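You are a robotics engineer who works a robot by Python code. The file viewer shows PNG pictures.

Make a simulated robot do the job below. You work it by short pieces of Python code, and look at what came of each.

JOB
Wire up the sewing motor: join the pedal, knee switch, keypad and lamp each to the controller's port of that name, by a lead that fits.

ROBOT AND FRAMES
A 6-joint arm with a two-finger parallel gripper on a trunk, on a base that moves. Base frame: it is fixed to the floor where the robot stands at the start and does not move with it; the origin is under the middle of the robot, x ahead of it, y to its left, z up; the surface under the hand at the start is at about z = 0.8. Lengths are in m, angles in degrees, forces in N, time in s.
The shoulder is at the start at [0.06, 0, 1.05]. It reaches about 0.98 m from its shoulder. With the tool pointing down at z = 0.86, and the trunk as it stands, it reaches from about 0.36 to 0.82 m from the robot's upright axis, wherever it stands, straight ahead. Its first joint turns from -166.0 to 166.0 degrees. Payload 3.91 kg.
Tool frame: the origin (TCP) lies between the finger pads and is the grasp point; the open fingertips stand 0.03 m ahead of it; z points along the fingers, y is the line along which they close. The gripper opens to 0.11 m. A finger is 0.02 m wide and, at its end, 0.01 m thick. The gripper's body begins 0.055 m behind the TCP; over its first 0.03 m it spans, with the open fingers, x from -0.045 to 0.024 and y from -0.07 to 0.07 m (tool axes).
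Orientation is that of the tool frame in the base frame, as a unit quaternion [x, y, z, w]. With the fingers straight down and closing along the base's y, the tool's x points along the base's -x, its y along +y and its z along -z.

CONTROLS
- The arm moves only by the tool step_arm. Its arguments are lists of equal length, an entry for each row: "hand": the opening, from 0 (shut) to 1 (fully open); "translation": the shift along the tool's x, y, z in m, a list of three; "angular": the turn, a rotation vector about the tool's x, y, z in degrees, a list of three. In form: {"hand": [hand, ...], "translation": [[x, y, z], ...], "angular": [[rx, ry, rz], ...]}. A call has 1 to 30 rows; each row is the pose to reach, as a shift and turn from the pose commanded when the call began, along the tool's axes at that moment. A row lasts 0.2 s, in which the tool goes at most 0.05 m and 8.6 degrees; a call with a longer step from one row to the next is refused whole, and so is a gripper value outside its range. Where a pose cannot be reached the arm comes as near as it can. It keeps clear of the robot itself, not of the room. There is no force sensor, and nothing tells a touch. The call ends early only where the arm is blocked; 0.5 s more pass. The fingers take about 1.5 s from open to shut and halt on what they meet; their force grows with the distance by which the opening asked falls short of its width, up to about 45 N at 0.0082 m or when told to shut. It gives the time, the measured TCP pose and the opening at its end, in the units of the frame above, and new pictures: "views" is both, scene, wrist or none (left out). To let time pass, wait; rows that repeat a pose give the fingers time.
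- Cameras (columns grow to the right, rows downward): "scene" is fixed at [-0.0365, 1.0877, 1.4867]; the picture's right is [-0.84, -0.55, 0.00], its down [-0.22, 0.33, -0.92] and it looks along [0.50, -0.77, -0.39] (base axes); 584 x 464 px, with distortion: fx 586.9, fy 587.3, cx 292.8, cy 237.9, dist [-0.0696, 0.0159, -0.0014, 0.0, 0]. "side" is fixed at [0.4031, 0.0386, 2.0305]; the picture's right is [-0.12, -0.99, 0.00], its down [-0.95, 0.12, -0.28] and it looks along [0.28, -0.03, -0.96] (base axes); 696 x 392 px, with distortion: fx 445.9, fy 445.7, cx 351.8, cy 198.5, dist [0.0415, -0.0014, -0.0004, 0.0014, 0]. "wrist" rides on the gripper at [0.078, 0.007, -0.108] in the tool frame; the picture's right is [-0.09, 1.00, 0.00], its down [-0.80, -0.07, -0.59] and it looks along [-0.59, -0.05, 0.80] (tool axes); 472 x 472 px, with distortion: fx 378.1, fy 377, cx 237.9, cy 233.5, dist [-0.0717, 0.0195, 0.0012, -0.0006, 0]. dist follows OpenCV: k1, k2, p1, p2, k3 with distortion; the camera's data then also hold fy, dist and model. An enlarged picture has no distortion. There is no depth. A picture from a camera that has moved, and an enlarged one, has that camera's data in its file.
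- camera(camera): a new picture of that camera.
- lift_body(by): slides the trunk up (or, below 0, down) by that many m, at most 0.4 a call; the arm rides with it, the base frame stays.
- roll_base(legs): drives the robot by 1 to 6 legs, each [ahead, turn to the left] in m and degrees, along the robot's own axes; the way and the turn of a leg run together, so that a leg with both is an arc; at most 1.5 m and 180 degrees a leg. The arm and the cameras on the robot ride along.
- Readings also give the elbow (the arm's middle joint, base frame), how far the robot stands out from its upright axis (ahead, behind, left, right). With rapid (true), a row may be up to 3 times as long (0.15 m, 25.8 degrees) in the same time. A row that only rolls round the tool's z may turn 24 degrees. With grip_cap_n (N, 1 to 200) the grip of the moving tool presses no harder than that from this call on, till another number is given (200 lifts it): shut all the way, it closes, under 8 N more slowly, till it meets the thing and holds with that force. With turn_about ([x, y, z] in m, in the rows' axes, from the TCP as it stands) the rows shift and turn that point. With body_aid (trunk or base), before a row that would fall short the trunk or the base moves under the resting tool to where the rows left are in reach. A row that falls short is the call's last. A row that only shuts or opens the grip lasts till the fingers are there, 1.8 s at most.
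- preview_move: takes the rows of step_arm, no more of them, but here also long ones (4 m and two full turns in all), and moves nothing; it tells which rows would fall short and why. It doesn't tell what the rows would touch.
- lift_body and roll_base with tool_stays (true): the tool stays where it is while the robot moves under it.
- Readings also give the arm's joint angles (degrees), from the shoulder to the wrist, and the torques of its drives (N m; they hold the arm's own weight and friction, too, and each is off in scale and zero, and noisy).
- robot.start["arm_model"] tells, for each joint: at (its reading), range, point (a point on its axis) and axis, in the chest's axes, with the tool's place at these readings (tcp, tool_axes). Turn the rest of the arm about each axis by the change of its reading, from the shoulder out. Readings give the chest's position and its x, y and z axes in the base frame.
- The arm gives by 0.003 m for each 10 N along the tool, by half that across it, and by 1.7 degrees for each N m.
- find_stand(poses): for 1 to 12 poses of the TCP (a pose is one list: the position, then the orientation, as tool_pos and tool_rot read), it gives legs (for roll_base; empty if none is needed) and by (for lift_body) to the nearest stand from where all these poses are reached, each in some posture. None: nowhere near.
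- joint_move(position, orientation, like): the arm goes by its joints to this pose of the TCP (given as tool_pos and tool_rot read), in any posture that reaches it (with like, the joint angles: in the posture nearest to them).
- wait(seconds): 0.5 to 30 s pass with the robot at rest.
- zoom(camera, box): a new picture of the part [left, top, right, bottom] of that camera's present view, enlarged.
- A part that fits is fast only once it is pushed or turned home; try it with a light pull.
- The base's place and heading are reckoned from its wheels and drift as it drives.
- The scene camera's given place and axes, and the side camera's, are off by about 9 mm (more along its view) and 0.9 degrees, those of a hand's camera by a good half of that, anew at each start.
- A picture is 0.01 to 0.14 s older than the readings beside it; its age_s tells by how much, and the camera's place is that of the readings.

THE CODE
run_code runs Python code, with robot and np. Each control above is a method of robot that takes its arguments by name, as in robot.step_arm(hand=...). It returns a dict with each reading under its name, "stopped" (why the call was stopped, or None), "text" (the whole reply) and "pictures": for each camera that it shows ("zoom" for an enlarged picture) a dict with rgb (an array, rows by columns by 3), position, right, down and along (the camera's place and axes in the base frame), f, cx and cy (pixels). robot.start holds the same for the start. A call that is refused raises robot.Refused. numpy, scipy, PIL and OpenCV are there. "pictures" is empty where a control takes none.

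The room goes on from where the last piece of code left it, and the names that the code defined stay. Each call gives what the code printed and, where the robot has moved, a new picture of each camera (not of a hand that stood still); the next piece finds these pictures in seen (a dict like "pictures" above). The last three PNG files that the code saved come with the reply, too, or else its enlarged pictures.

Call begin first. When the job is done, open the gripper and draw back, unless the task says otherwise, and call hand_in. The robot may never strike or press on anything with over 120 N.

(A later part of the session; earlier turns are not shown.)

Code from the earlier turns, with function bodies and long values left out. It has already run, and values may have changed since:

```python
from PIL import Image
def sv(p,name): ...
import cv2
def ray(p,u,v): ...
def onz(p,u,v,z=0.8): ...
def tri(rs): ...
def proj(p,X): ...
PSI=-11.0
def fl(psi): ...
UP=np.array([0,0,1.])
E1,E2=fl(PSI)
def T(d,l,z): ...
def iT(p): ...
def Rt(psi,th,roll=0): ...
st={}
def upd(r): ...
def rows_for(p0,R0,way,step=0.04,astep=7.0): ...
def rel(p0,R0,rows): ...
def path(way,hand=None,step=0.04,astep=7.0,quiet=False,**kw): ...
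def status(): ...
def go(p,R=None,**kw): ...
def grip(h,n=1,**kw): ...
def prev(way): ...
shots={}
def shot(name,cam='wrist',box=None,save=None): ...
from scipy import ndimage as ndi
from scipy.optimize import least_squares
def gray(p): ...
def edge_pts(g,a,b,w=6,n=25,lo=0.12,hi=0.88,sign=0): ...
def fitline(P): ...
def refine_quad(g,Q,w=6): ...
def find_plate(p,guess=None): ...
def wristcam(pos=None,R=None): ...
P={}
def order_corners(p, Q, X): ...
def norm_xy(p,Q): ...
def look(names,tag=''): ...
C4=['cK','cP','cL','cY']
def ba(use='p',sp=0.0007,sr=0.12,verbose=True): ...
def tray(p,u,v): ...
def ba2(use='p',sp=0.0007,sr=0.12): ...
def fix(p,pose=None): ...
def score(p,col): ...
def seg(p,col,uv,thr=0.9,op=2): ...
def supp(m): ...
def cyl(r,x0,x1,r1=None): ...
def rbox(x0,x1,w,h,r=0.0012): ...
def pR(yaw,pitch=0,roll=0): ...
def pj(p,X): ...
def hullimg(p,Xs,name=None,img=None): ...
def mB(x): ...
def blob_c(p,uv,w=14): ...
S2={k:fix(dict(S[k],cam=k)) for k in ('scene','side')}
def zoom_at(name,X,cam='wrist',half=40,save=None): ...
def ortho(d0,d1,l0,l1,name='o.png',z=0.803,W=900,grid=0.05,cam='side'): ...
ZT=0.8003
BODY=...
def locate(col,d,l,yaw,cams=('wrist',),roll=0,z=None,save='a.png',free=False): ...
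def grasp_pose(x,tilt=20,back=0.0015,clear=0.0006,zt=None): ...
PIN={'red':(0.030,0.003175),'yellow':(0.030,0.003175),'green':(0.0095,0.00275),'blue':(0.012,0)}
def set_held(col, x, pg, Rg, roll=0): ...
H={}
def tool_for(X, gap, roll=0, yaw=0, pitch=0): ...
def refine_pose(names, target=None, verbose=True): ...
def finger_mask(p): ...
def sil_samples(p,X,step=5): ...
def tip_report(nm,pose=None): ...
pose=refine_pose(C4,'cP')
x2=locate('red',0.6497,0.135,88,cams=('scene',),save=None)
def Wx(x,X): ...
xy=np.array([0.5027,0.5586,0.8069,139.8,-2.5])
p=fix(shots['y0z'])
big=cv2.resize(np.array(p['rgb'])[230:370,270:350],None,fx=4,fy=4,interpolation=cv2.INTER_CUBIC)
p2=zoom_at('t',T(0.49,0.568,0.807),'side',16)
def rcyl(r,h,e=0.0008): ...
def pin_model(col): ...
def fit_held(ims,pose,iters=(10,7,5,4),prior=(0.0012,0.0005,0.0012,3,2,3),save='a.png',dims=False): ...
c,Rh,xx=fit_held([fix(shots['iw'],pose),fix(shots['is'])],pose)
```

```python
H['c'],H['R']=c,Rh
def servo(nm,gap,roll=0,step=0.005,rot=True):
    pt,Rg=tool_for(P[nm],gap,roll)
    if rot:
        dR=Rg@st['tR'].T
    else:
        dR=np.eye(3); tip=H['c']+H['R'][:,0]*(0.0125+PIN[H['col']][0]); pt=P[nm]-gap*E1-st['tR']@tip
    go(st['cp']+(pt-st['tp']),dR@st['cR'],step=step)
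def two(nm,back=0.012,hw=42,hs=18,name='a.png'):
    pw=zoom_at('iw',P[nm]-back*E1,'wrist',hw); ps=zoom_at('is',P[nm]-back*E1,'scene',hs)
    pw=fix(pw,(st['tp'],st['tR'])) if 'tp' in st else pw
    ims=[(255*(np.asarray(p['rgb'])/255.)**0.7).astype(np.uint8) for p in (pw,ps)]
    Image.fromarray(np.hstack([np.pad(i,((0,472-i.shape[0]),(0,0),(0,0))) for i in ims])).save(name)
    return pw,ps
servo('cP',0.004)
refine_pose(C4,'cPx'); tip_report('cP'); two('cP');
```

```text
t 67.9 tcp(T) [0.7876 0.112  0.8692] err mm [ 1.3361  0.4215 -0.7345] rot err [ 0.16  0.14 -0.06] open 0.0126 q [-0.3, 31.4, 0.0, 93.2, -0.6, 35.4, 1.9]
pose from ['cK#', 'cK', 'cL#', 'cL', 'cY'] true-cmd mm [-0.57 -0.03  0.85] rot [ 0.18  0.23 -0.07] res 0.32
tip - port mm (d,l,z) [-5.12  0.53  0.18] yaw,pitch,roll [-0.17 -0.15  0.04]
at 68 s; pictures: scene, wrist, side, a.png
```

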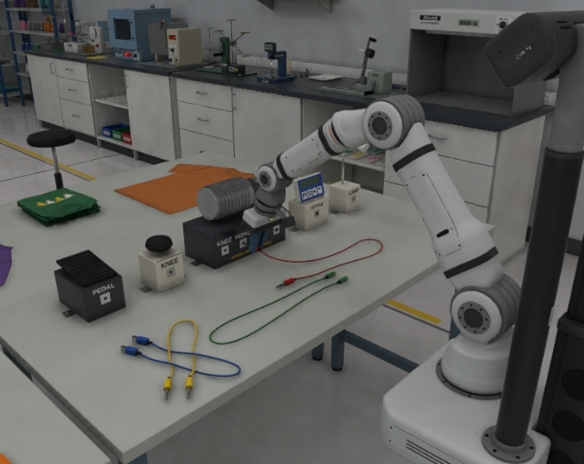

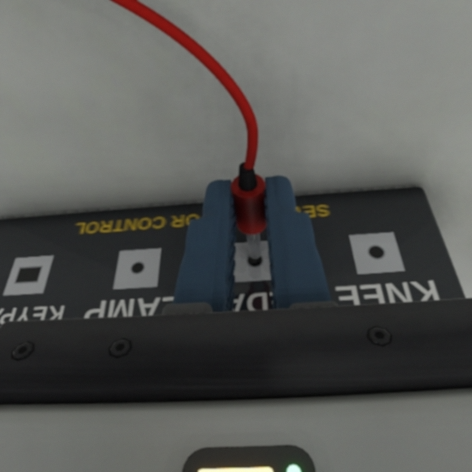

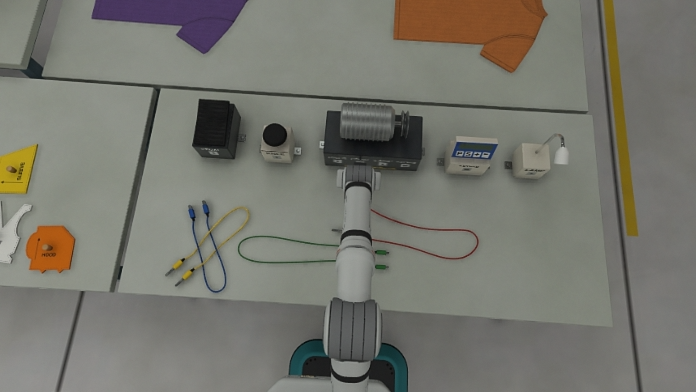

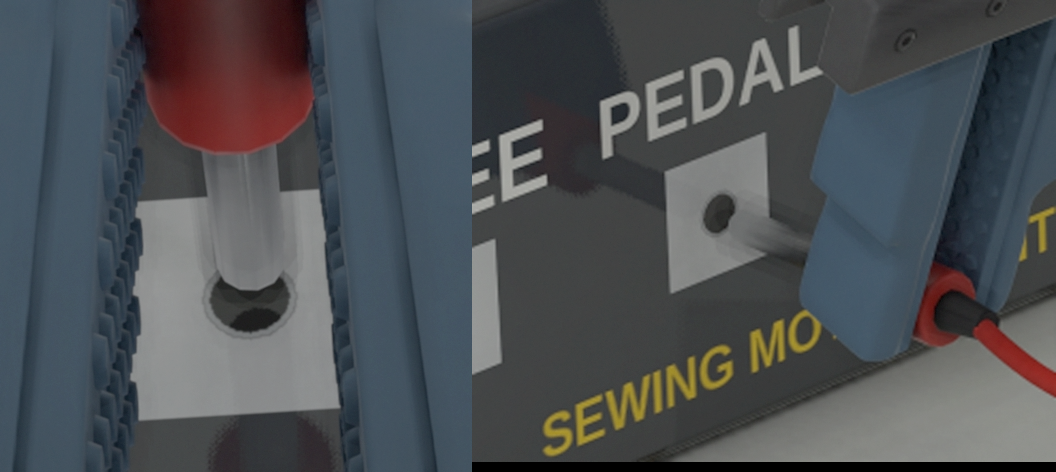

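```python
def adv(d,l=0,z=0,step=0.002):
    go(st['cp']+T(d,l,z),step=step); print('   torques',st['r']['joint torques'])
print(st['r']['joint torques'])
adv(0.011,-0.0003,0)
refine_pose(['cK','cL','cY']); tip_report('cP'); two('cP');
```

```text
[-0.15, -21.34, 0.42, -6.94, -0.06, -0.45, -0.03]
t 69.4 tcp(T) [0.7969 0.1108 0.8695] err mm [-0.355  -0.5252 -0.4345] rot err [0.24 0.02 0.07] open 0.0126 q [-0.1, 32.8, 0.0, 90.8, -0.4, 36.4, 1.4]
   torques [0.92, -21.45, 0.82, -6.75, -0.07, -0.51, -0.01]
pose from ['cK#', 'cK', 'cL#', 'cL'] true-cmd mm [-0.81 -0.46  0.41] rot [0.14 0.19 0.02] res 0.37
tip - port mm (d,l,z) [ 5.65 -0.13 -0.22] yaw,pitch,roll [-0.08 -0.11  0.  ]
at 69 s; pictures: scene, wrist, side, a.png
```

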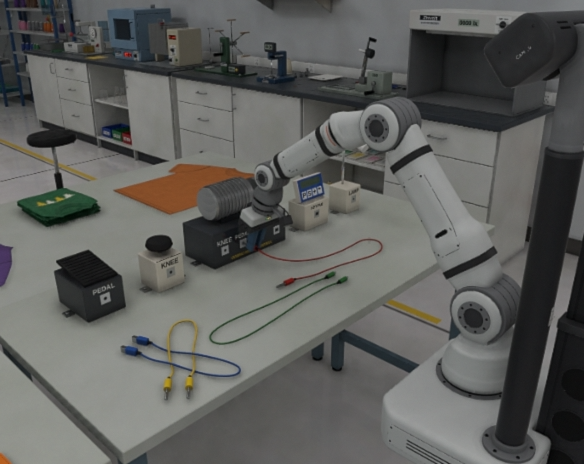

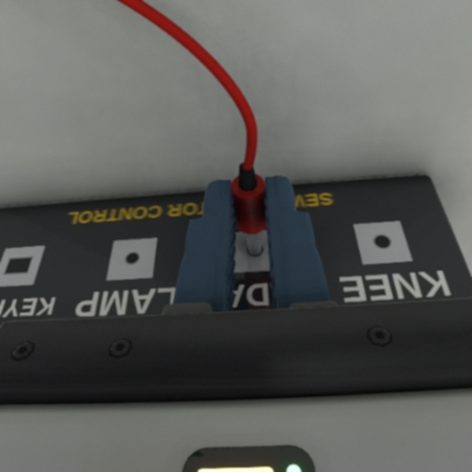

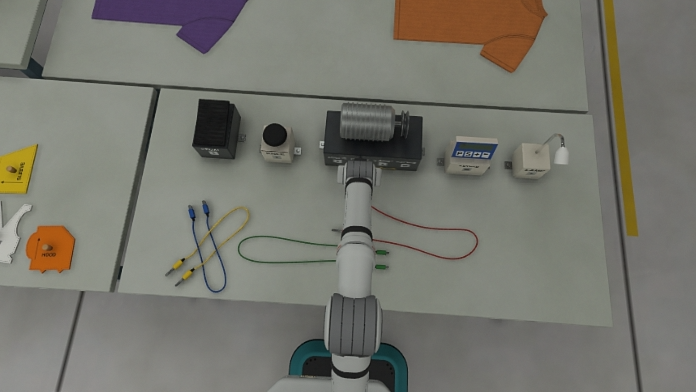

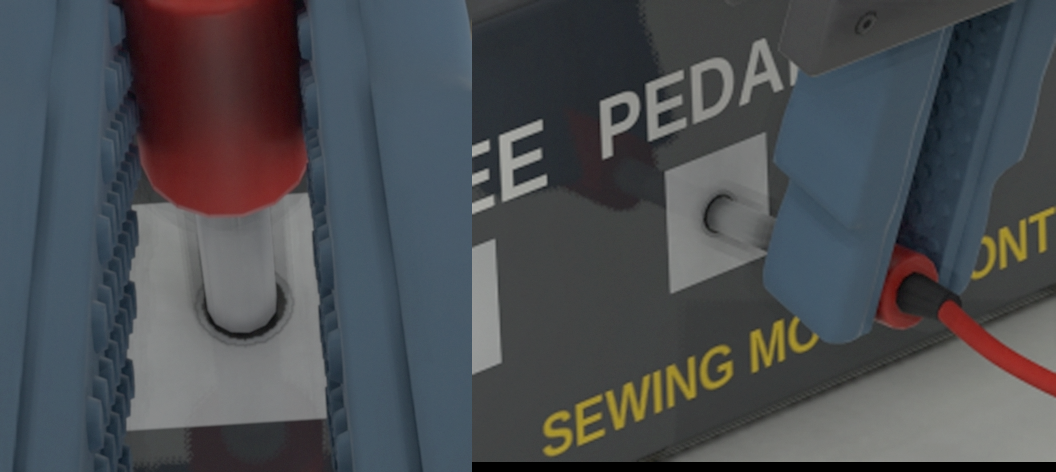

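```python
def chk(nm,nb):
    refine_pose(nb); tip_report(nm)
adv(0.012,0.0002,0,step=0.003); chk('cP',['cK','cL'])
adv(0.008); chk('cP',['cK','cL'])
adv(0.003); chk('cP',['cK','cL'])
adv(0.002); chk('cP',['cK','cL'])
two('cP',hw=55);
```

```text
t 70.7 tcp(T) [0.8088 0.1108 0.8689] err mm [-0.4311 -0.7504 -1.0345] rot err [ 0.27  0.13 -0.04] open 0.0126 q [-0.2, 34.4, 0.0, 88.1, -0.5, 37.7, 1.7]
   torques [0.36, -22.41, 0.56, -7.3, 0.02, -1.02, -0.11]
pose from ['cK#', 'cK', 'cL#', 'cL'] true-cmd mm [-1.53 -0.39  0.57] rot [ 0.13  0.3  -0.04] res 0.37
tip - port mm (d,l,z) [16.89  0.08 -0.16] yaw,pitch,roll [-0.14 -0.22 -0.01]
t 71.9 tcp(T) [0.8139 0.111  0.8708] err mm [-3.3894 -0.4835  0.8655] rot err [ 0.32  0.59 -0.04] open 0.0126 q [-0.1, 35.3, 0.0, 86.3, -0.4, 39.0, 1.6]
   torques [0.5, -22.69, 0.52, -10.3, -0.11, -2.51, -0.04]
pose from ['cK', 'cL#', 'cL'] true-cmd mm [-3.88 -0.41  0.83] rot [ 0.12  0.7  -0.03] res 0.37
tip - port mm (d,l,z) [22.35  0.07 -0.27] yaw,pitch,roll [-0.13 -0.62 -0.02]
t 72.6 tcp(T) [0.8175 0.1118 0.8705] err mm [-2.7765  0.3206  0.5655] rot err [ 0.11  0.62 -0.19] open 0.0126 q [-0.2, 35.7, 0.0, 85.7, -0.5, 39.2, 1.8]
   torques [0.73, -23.12, 0.52, -9.3, -0.02, -2.29, -0.08]
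pose from ['cK', 'cL#', 'cL'] true-cmd mm [-3.8  -0.21  0.73] rot [ 0.05  0.65 -0.21] res 0.37
tip - port mm (d,l,z) [25.46  0.06 -0.34] yaw,pitch,roll [-0.31 -0.57 -0.09]
t 73.1 tcp(T) [0.8205 0.1116 0.8695] err mm [-1.7771  0.0887 -0.4345] rot err [ 0.21  0.61 -0.06] open 0.0126 q [-0.1, 36.0, 0.0, 85.0, -0.4, 39.5, 1.6]
   torques [0.46, -22.52, 0.4, -9.88, -0.06, -2.42, -0.07]
pose from ['cK', 'cL'] true-cmd mm [-3.44 -0.38  0.7 ] rot [ 0.07  0.64 -0.06] res 0.05
tip - port mm (d,l,z) [27.82  0.05 -0.35] yaw,pitch,roll [-0.16 -0.56 -0.07]
at 73 s; pictures: scene, wrist, side, a.png
```

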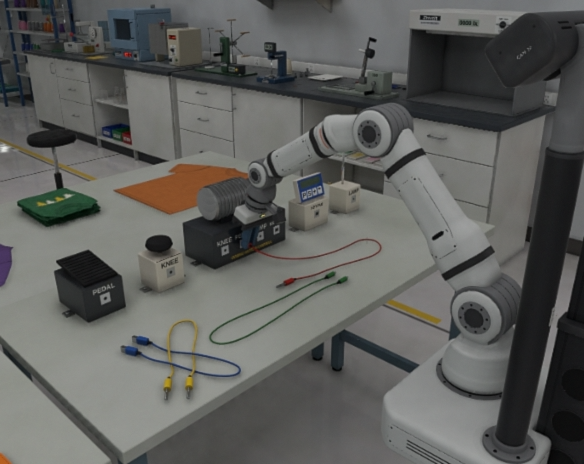

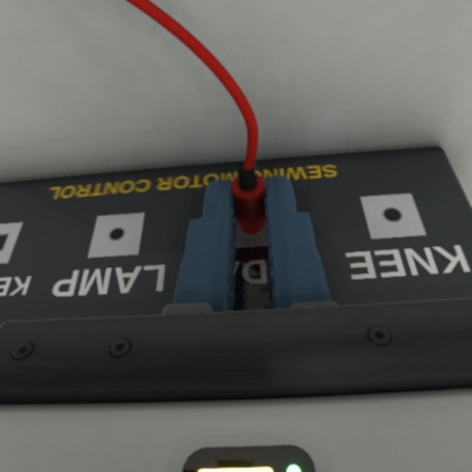

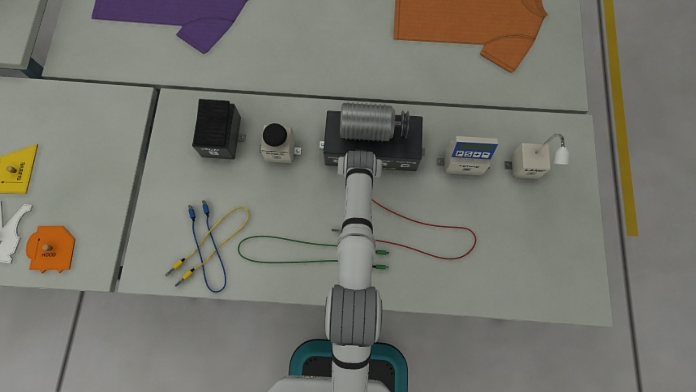

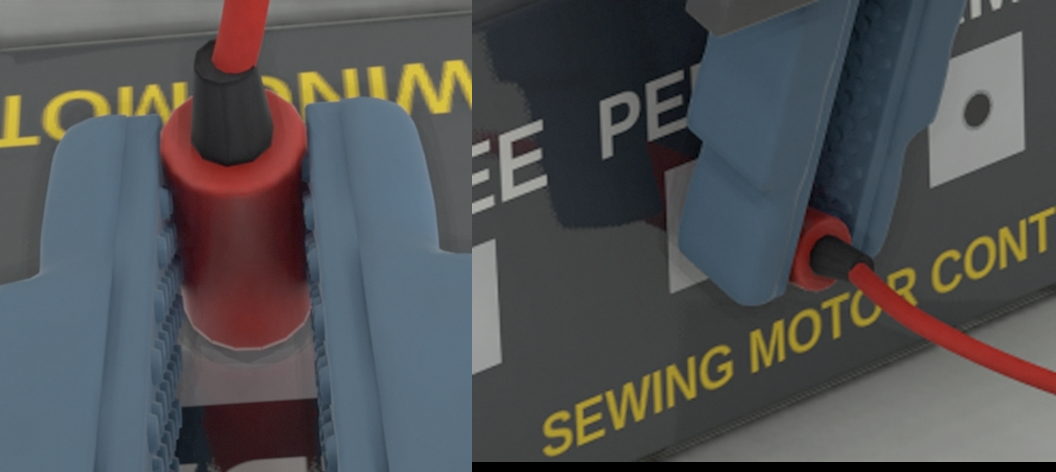

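```python
adv(0.0025); chk('cP',['cK','cL'])
adv(0.002); chk('cP',['cK','cL'])
adv(0.0015); chk('cP',['cK','cL'])
two('cP',hw=55);
```

```text
t 73.8 tcp(T) [0.8209 0.112  0.871 ] err mm [-3.8435  0.4786  1.0655] rot err [ 0.21  0.61 -0.06] open 0.0126 q [-0.1, 36.3, 0.0, 84.6, -0.4, 39.7, 1.6]
   torques [0.32, -22.91, 0.5, -9.58, -0.1, -2.46, -0.02]
pose from ['cK', 'cL#', 'cL'] true-cmd mm [-4.   -0.37  0.67] rot [ 0.1   0.66 -0.05] res 0.38
tip - port mm (d,l,z) [29.76  0.07 -0.4 ] yaw,pitch,roll [-0.15 -0.58 -0.04]
t 74.2 tcp(T) [0.8213 0.1121 0.8711] err mm [-5.4509  0.5549  1.1655] rot err [0.3  0.6  0.07] open 0.0126 q [-0.1, 36.5, 0.0, 84.2, -0.4, 40.0, 1.5]
   torques [0.58, -22.73, 0.56, -11.82, -0.13, -3.59, -0.04]
pose from ['cK', 'cL#', 'cL'] true-cmd mm [-5.53 -0.45  0.71] rot [0.14 0.72 0.01] res 0.39
tip - port mm (d,l,z) [30.2   0.07 -0.41] yaw,pitch,roll [-0.1  -0.63 -0.  ]
t 74.6 tcp(T) [0.8214 0.112  0.8712] err mm [-6.8337  0.4758  1.2655] rot err [ 0.46  0.92 -0.02] open 0.0126 q [-0.1, 36.6, 0.0, 84.0, -0.4, 40.3, 1.5]
   torques [0.52, -23.17, 0.35, -13.32, -0.14, -4.53, -0.08]
pose from ['cK', 'cL#', 'cL'] true-cmd mm [-6.88 -0.47  0.86] rot [0.13 1.   0.03] res 0.37
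tip - port mm (d,l,z) [30.22  0.07 -0.52] yaw,pitch,roll [-0.07 -0.92 -0.01]
at 75 s; pictures: scene, wrist, side, a.png
```

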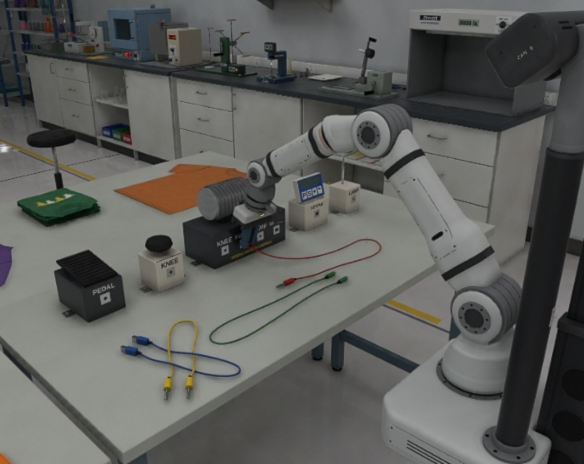

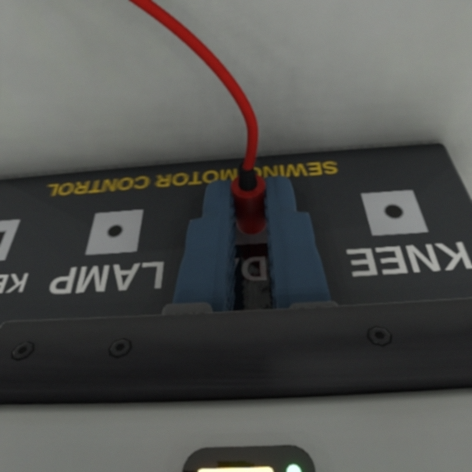

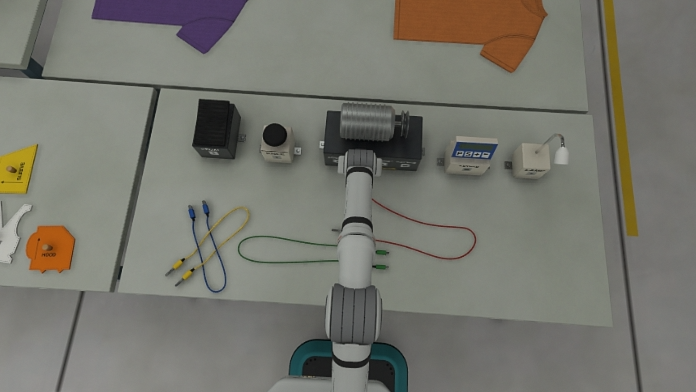

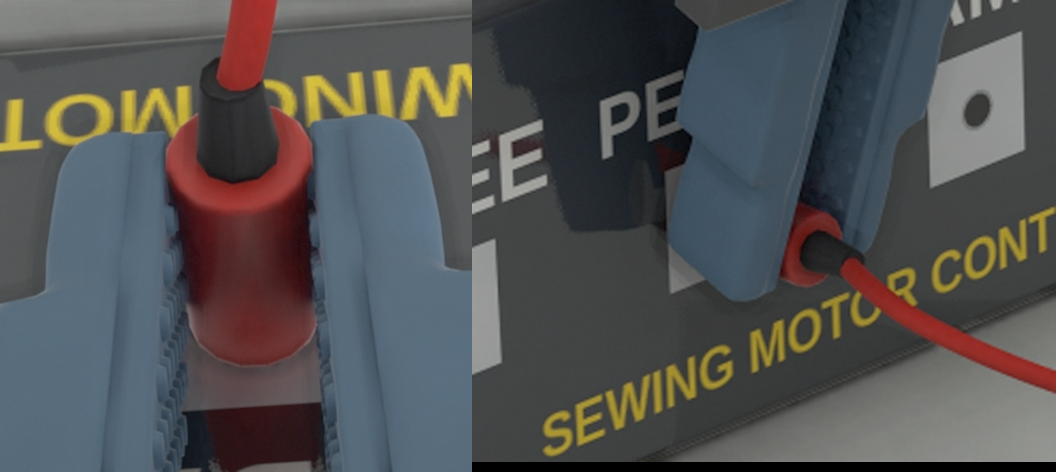

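```python
adv(-0.0078); chk('cP',['cK','cL'])
adv(0.0065); chk('cP',['cK','cL'])
adv(-0.0048)
grip(0.27)
go(st['cp']-0.045*st['cR'][:,2]-0.01*E1,step=0.015)
refine_pose(['cK','cL']); two('cP',hw=55,hs=25);
```

```text
t 75.7 tcp(T) [0.821  0.1121 0.8705] err mm [0.5355 0.5958 0.5655] rot err [ 0.03 -0.08 -0.08] open 0.0126 q [-0.2, 35.8, 0.0, 85.5, -0.5, 38.5, 1.6]
   torques [0.04, -23.51, 0.34, -6.43, -0.1, 0.29, 0.0]
pose from ['cK', 'cL#', 'cL'] true-cmd mm [ 0.48 -0.32  0.18] rot [ 0.05 -0.03 -0.08] res 0.4
tip - port mm (d,l,z) [30.24  0.08 -0.24] yaw,pitch,roll [-0.18  0.11 -0.09]
t 76.6 tcp(T) [0.8213 0.1122 0.8709] err mm [-5.67    0.653   0.9655] rot err [ 0.08  0.5  -0.08] open 0.0126 q [-0.2, 36.4, 0.0, 84.5, -0.6, 39.6, 1.8]
   torques [-1.07, -23.33, 0.68, -11.7, 0.07, -3.59, -0.01]
pose from ['cK', 'cL#', 'cL'] true-cmd mm [-5.77 -0.29  0.56] rot [ 0.02  0.52 -0.08] res 0.37
tip - port mm (d,l,z) [30.24  0.09 -0.38] yaw,pitch,roll [-0.18 -0.44 -0.12]
t 77.4 tcp(T) [0.8212 0.1122 0.8708] err mm [-0.9681  0.634   0.8655] rot err [ 0.17  0.25 -0.06] open 0.0126 q [-0.2, 36.1, 0.0, 85.0, -0.6, 39.2, 1.7]
   torques [-1.67, -24.87, 0.55, -8.35, 0.11, -1.23, -0.02]
t 78.2 tcp(T) [0.8218 0.1115 0.8698] err mm [-0.3247 -0.0559 -0.1345] rot err [ 0.09  0.37 -0.2 ] open 0.0296 q [-0.2, 36.1, 0.0, 84.8, -0.6, 39.2, 1.8]
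t 79.5 tcp(T) [0.7974 0.1123 0.9122] err mm [ 0.6992  0.7149 -0.0041] rot err [ 0.17  0.25 -0.06] open 0.0296 q [-0.3, 30.2, 0.0, 88.1, -0.6, 41.9, 1.9]
pose from ['cK#', 'cK', 'cL#', 'cL'] true-cmd mm [-0.29  0.22  0.35] rot [ 0.07  0.31 -0.06] res 0.24
at 79 s; pictures: scene, wrist, side, a.png
```

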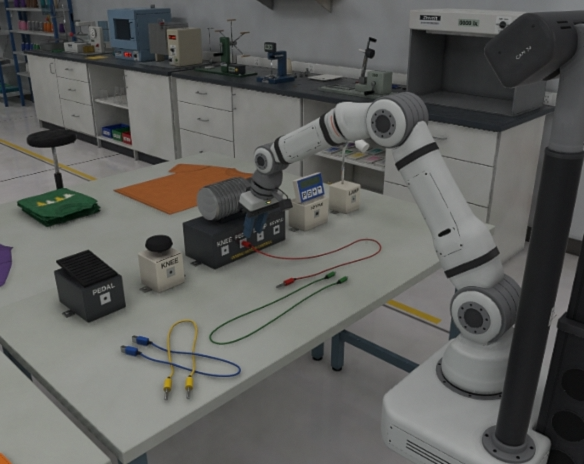

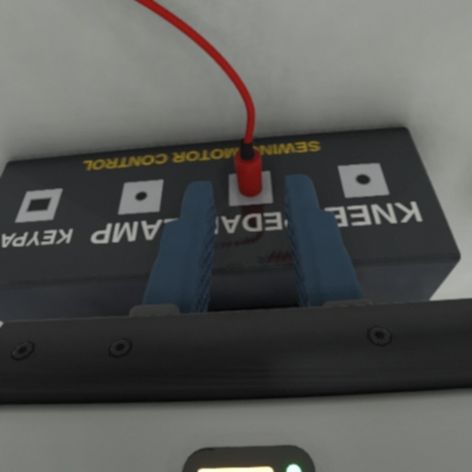

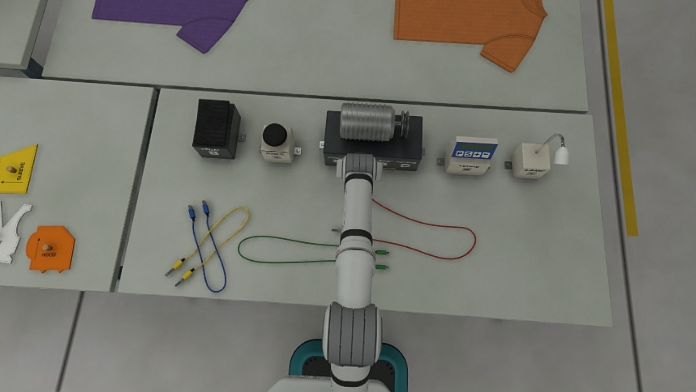

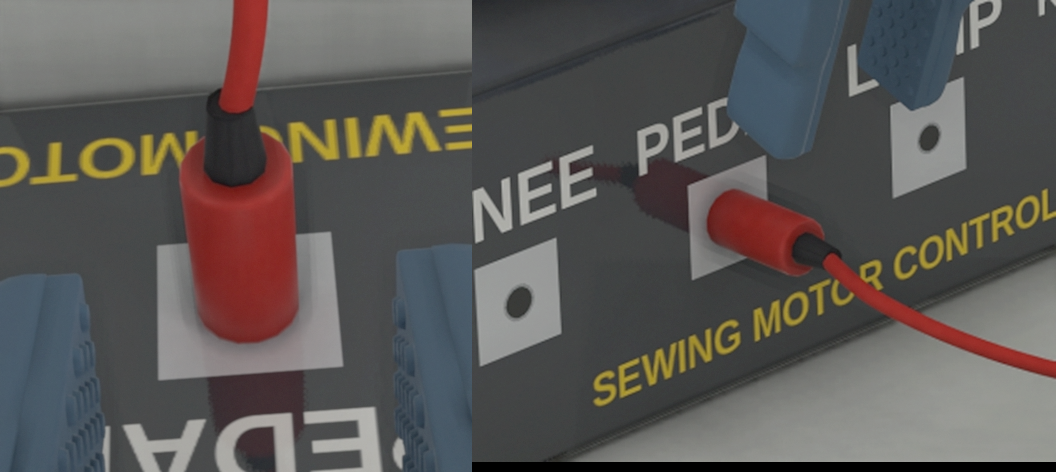

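```python
def hover(col,d,l,yaw,tilt=20,hand=0.27,cams=('wrist','scene'),roll=0,high=0.10,via=None):
    p_,R_=grasp_pose([d,l,0,yaw],tilt)
    path((via or [])+[(p_+high*UP,R_)],hand=hand,quiet=True); go(p_+0.025*UP,R_,step=0.03)
    return locate(col,d,l,yaw,cams=cams,roll=roll)
def pick(col,x,tilt=20,roll=0,lift=0.03,back=0.0015,clear=0.0006,**kw):
    p_,R_=grasp_pose(x,tilt,back,clear)
    go(p_+0.012*UP,R_,quiet=True); go(p_,R_,step=0.005)
    grip(0.0,**kw)
    xx=x.copy(); xx[2]=ZT+(0.0067 if col in('red','yellow') else 0.0056 if (col=='green' or abs(roll)>45) else 0.0075); xx[4]=0
    set_held(col,xx,p_,R_,roll)
    if lift: go(p_+lift*UP,R_,step=0.01)
    return p_,R_
go(T(0.72,0.15,0.97),Rt(PSI,20))
xa=hover('blue',0.6717,0.5755,22.6,via=[(T(0.68,0.45,0.97),Rt(PSI+15,20))])
```

```text
t 80.5 tcp(T) [0.7204 0.1499 0.9695] err mm [ 0.4304 -0.081  -0.5   ] rot err [ 0.04 -0.03  0.17] open 0.0296 q [-4.7, 17.0, 0.0, 99.2, -2.6, 43.9, 7.0]
t 84.4 tcp(T) [0.6603 0.572  0.8587] err mm [-0.5535  1.0178  1.2916] rot err [ 0.12 -0.01 -0.39] open 0.0296 q [-44.0, 40.4, 0.0, 79.2, -11.2, 42.4, 29.5]
blue at [ 0.6705  0.5761  0.809  22.5779 -2.3163  0.9947  0.989   0.6003] res px 1.3688304422405992
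at 84 s; pictures: scene, wrist, side, a.png
```

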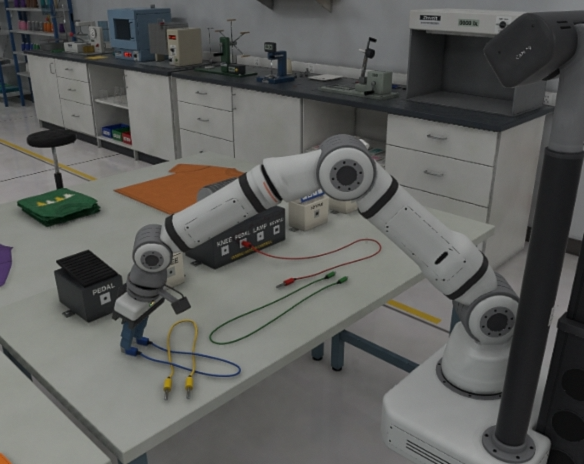

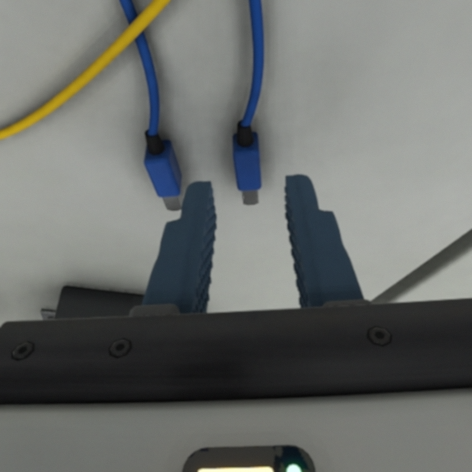

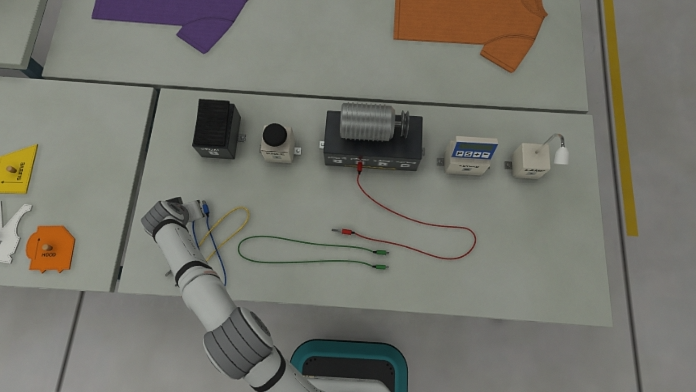

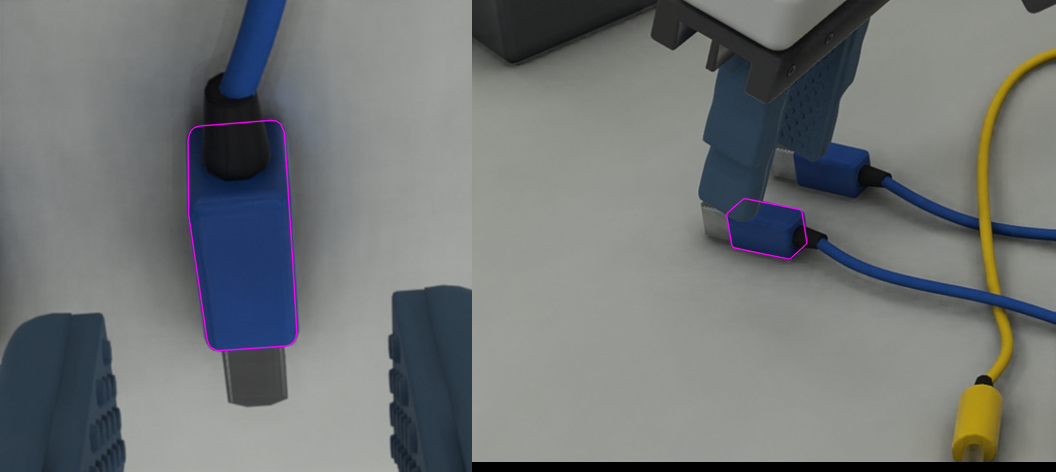

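```python
def plug_pose(d,l,z,yaw,pitch=0,roll=0):
    R=pR(PSI+yaw,pitch,roll)@H['R'].T
    return T(d,l,z)-R@H['c'],R
pick('blue',xa,clear=0.003,lift=0.03)
path([plug_pose(0.672,0.535,0.84,0),plug_pose(0.667,0.50,0.84,-18),plug_pose(0.657,0.465,0.835,-35)],step=0.015,astep=5)
ortho(0.42,0.80,0.30,0.72,'a.png',W=760,cam='scene')
```

```text
t 85.9 tcp(T) [0.6597 0.5712 0.833 ] err mm [ 0.1438 -0.4324 -1.8084] rot err [ 0.12 -0.01 -0.37] open 0.0296 q [-44.1, 41.8, 0.0, 80.5, -11.8, 39.8, 30.5]
t 86.7 tcp(T) [0.6598 0.5713 0.8331] err mm [ 0.2229 -0.3152 -1.7084] rot err [ 0.02 -0.02  0.19] open 0.0107 q [-44.1, 41.8, 0.0, 80.5, -11.6, 39.7, 29.8]
t 87.7 tcp(T) [0.6594 0.572  0.8654] err mm [-0.2242  0.4129  0.5916] rot err [ 0.02 -0.02  0.19] open 0.0107 q [-44.1, 39.9, 0.0, 78.9, -10.8, 43.1, 28.8]
t 90.7 tcp(T) [0.6468 0.4722 0.8612] err mm [-0.5807  0.4423 -0.8084] rot err [ 0.17 -0.08  0.14] open 0.0107 q [-42.2, 36.3, 0.0, 85.8, -23.7, 55.7, 91.1]
at 91 s; pictures: scene, wrist, side, a.png
```

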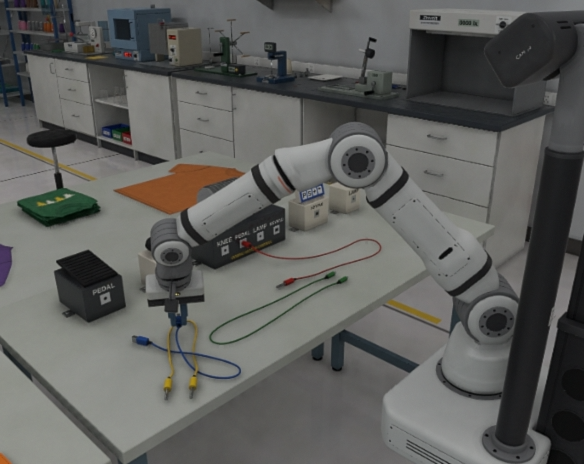

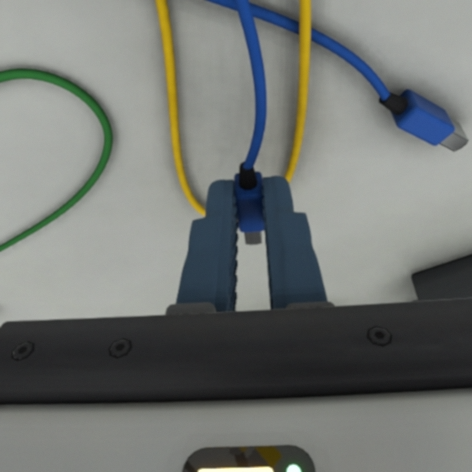

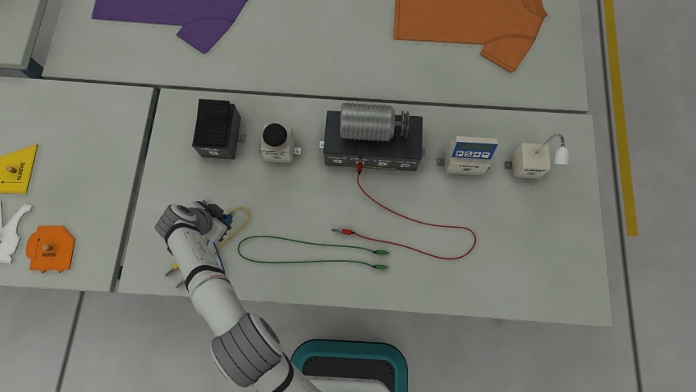

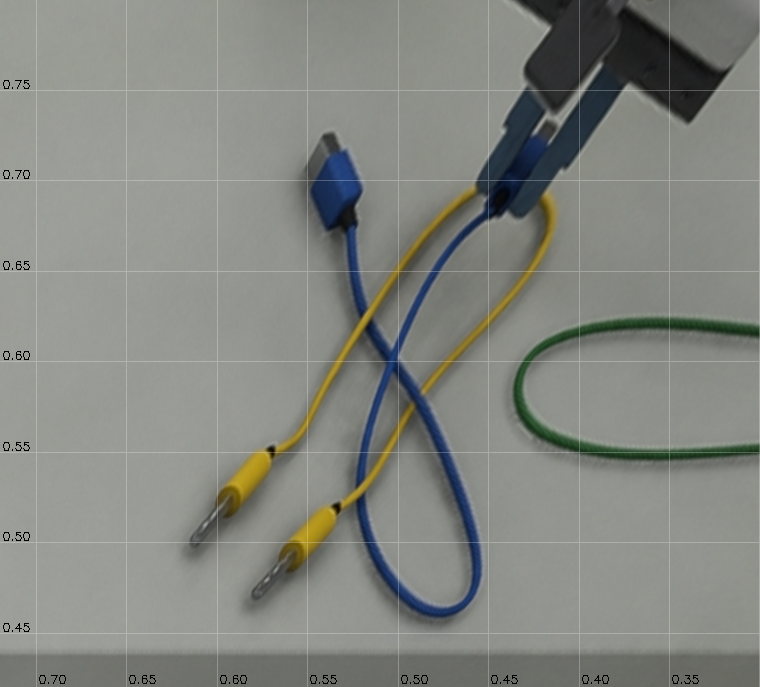

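```python
go(*plug_pose(0.659,0.463,0.8085,-35),step=0.006)
grip(0.17)
go(st['cp']+0.06*UP,step=0.02)
xy1=hover('yellow',0.5283,0.5889,139,via=[(T(0.62,0.52,0.95),Rt(PSI+40,20))])
```

```text
t 92.1 tcp(T) [0.6485 0.469  0.836 ] err mm [-0.8331 -0.7835  0.4916] rot err [ 0.17 -0.08  0.14] open 0.0107 q [-41.9, 38.1, 0.0, 87.2, -24.7, 52.7, 92.4]
t 92.7 tcp(T) [0.6488 0.4688 0.8373] err mm [-0.5986 -0.9416  1.7916] rot err [ 0.17 -0.08  0.14] open 0.0184 q [-41.9, 38.1, 0.0, 87.1, -24.6, 52.8, 92.3]
t 93.8 tcp(T) [0.6496 0.4692 0.8952] err mm [ 0.2467 -0.5736 -0.3084] rot err [ 0.28 -0.13  0.16] open 0.0184 q [-41.9, 34.3, 0.0, 83.8, -22.7, 59.3, 88.9]
t 100.4 tcp(T) [0.5376 0.5803 0.8588] err mm [ 0.4662 -0.8347  1.3916] rot err [ 0.1  -0.05  0.05] open 0.0296 q [-43.7, 38.8, 0.0, 82.0, 22.7, 62.5, -105.7]
yellow at [  0.5276   0.5882   0.8072 139.5753   0.4126   1.0054   1.0283  -0.2026] res px 1.1728392890372192
at 100 s; pictures: scene, wrist, side, a.png
```

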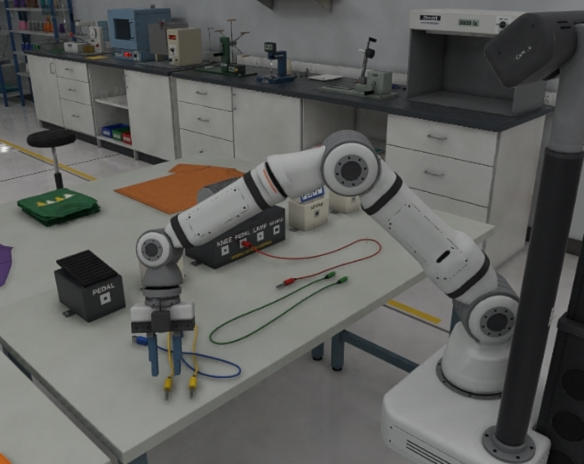

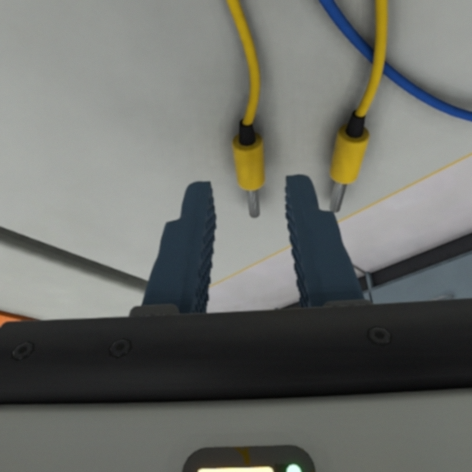

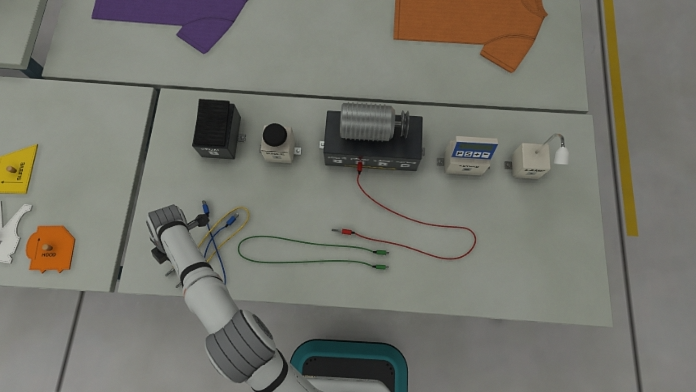

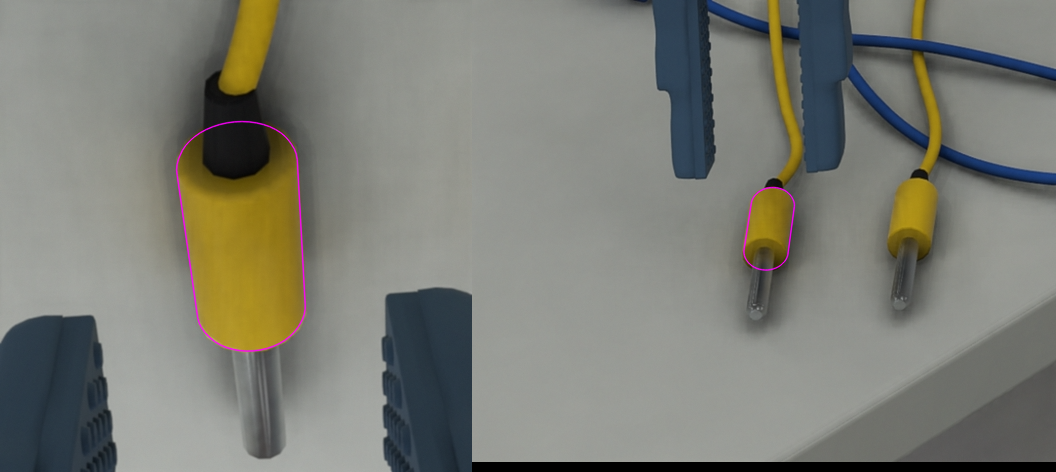

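```python
pick('yellow',xy1,lift=0.03)
path([plug_pose(0.56,0.585,0.92,130),plug_pose(0.63,0.55,1.02,95),plug_pose(0.70,0.46,1.07,50)],step=0.025,astep=6)
zoom_at('t',T(0.64,0.47,0.88),'scene',110,save='a.png');
```

```text
t 102.0 tcp(T) [0.5369 0.5809 0.8331] err mm [0.3627 0.3581 0.6916] rot err [ 0.15 -0.12 -0.02] open 0.0296 q [-43.8, 40.5, 0.0, 83.3, 23.2, 60.0, -107.4]
t 102.8 tcp(T) [0.537  0.5809 0.8329] err mm [0.4609 0.3771 0.4916] rot err [ 0.15 -0.12 -0.02] open 0.0125 q [-43.8, 40.5, 0.0, 83.3, 23.3, 60.0, -107.4]
t 103.8 tcp(T) [0.5365 0.5797 0.8637] err mm [-0.0164 -0.8362  1.2916] rot err [ 0.23 -0.14 -0.29] open 0.0125 q [-43.8, 38.4, 0.0, 82.0, 22.5, 63.1, -105.9]
t 107.7 tcp(T) [0.6921 0.45   1.095 ] err mm [-0.2947 -0.9548 -0.4084] rot err [ 0.26 -0.07  0.07] open 0.0125 q [-29.8, 25.6, 0.0, 66.6, 7.2, 69.0, -20.9]
at 108 s; pictures: scene, wrist, side, a.png
```

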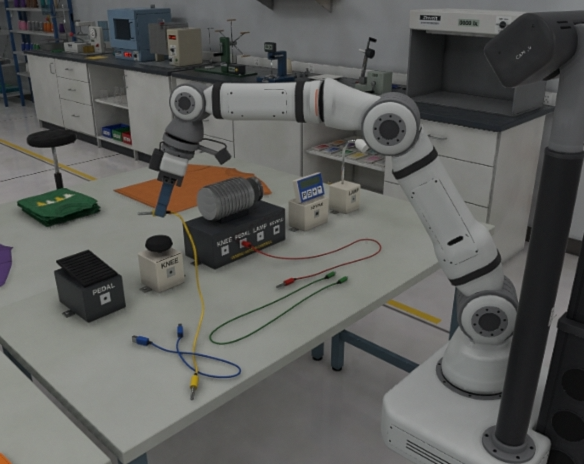

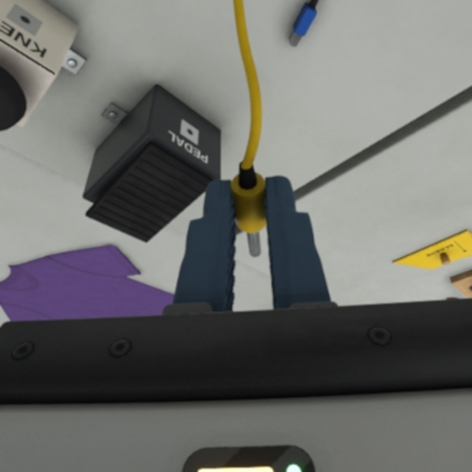

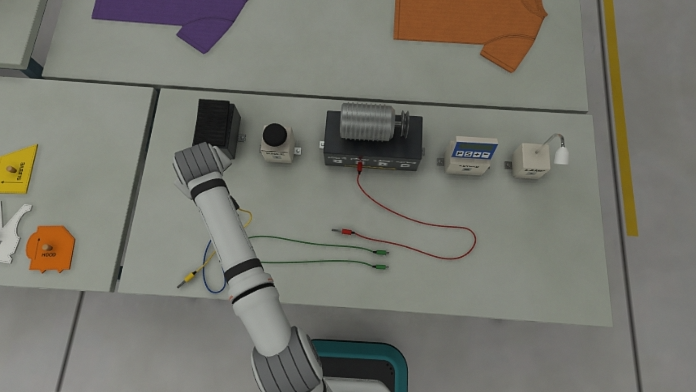

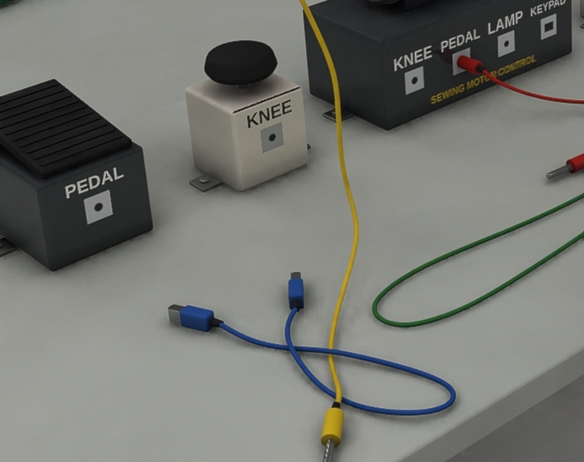

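```python
for n,a,b in [('knob',(159,242),(275,135)),('pedal tread front',(101,278),(210,146)),('keypad display low',(314,198),(471,159)),('keypad display top',(310,175),(476,140))]:
    x_,e=tri([ray(S2['scene'],*a),ray(S2['side'],*b)]); print(n,iT(x_),e)
path([plug_pose(0.71,0.36,1.05,15),plug_pose(0.72,0.29,0.97,0),plug_pose(0.73,0.29,0.89,0),plug_pose(0.745,0.349,0.855,0)],step=0.025,astep=6)
go(*tool_for(P['K'],0.03),step=0.01)
zoom_at('t',T(0.70,0.42,0.86),'scene',110,save='b.png')
def look_held(nm,nb,gap,save='a.png',scene=True):
    pose=refine_pose(nb+[nm],nm)
    L=PIN[H['col']][0]
    cen=pose[0]+pose[1]@(H['c']+H['R'][:,0]*(L/2-0.002))
    zoom_at('iw',cen,'wrist',55); ims=[fix(shots['iw'],pose)]
    if scene: zoom_at('is',cen,'scene',20); ims.append(fix(shots['is']))
    c,Rh,xx=fit_held(ims,pose,save=save)
    H['c'],H['R']=c,Rh; tip_report(nm)
look_held('K',[],0.03)
```

```text
knob [0.8835 0.3481 0.913 ] [0.0008, 0.0008]
pedal tread front [0.8479 0.5275 0.8936] [0.0028, 0.0028]
keypad display low [ 0.858  -0.1909  0.8917] [0.0004, 0.0004]
keypad display top [ 0.8792 -0.1884  0.9615] [0.0054, 0.0054]
t 111.8 tcp(T) [0.7338 0.3478 0.8801] err mm [ 0.5778 -1.1908 -0.3084] rot err [ 0.05 -0.14  0.06] open 0.0125 q [-24.9, 31.0, 0.0, 92.1, -13.6, 39.2, 34.9]
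t 112.8 tcp(T) [0.761  0.3485 0.8696] err mm [ 0.7751 -0.762  -1.1332] rot err [ 0.05 -0.14  0.06] open 0.0125 q [-23.8, 34.9, 0.0, 87.1, -12.7, 40.2, 33.0]
pose from ['K'] true-cmd mm [ 0.76 -1.01  0.26] rot [ 0.07 -0.16  0.03] res 0.04
held shift mm [ 0.23  0.4  -0.16] roll,pitch,yaw [ 0.25 -1.33 -1.13] dL -0.09 n [114, 56] med res 0.83
tip - port mm (d,l,z) [-28.95  -1.4   -0.73] yaw,pitch,roll [-1.1  -1.16  0.32]
at 113 s; pictures: scene, wrist, side, b.png, a.png
```

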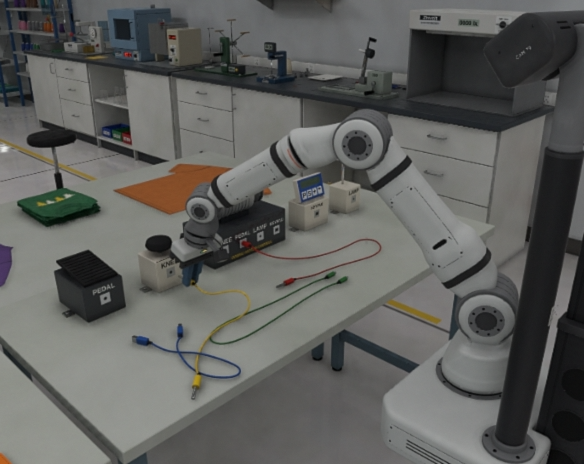

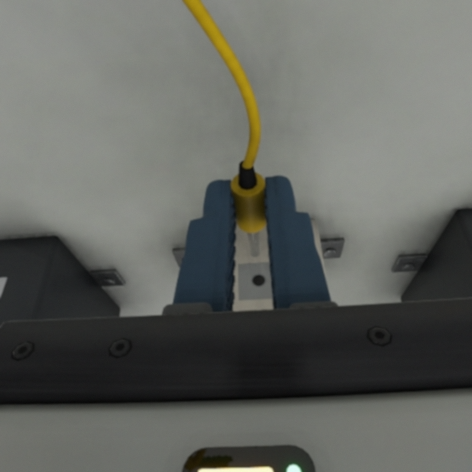

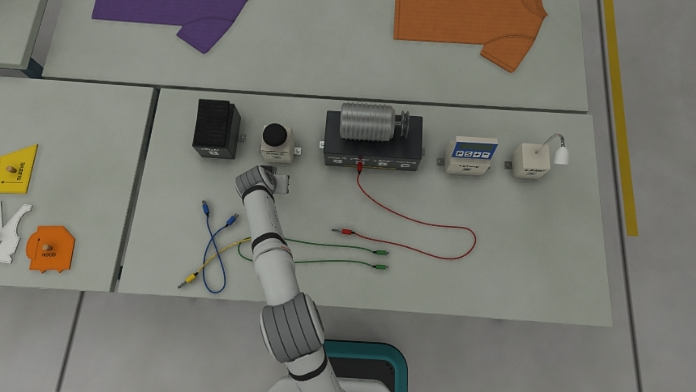

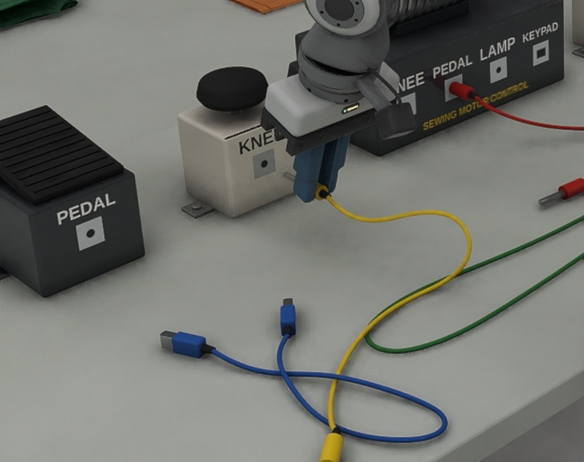

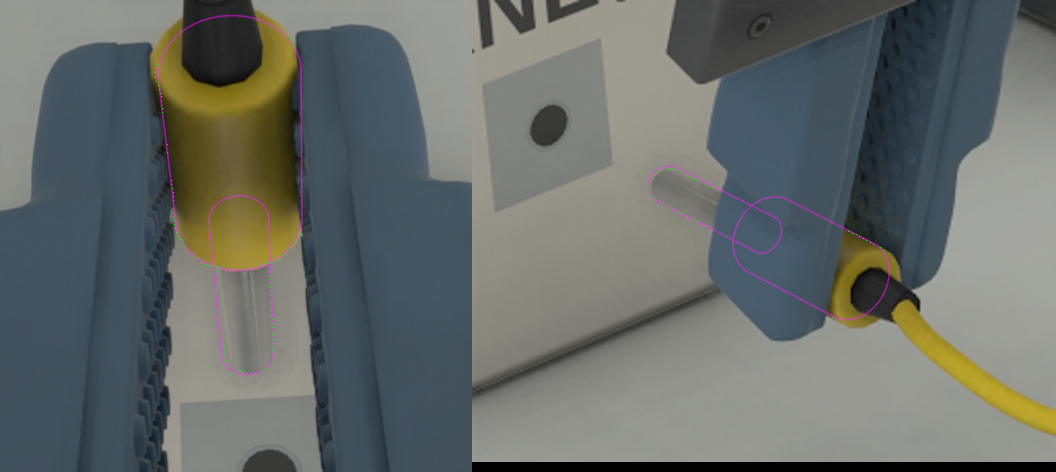

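```python
pose=(st['tp'],st['tR'])
cen=pose[0]+pose[1]@(H['c']+H['R'][:,0]*0.006)
zoom_at('iw',cen,'wrist',56); zoom_at('is',cen,'scene',20)
c,Rh,xx=fit_held([fix(shots['iw'],pose),fix(shots['is'])],pose,iters=(22,16,12,8,5,4),prior=(0.002,0.0007,0.002,3,2,5))
Image.fromarray(np.hstack([shots['iw']['rgb'][:462],shots['is']['rgb']])).save('b.png')
```

```text
held shift mm [-0.11  0.08  0.1 ] roll,pitch,yaw [ 0.14 -0.11 -0.15] dL -0.09 n [113, 57] med res 0.8
at 113 s; pictures: a.png, b.png
```

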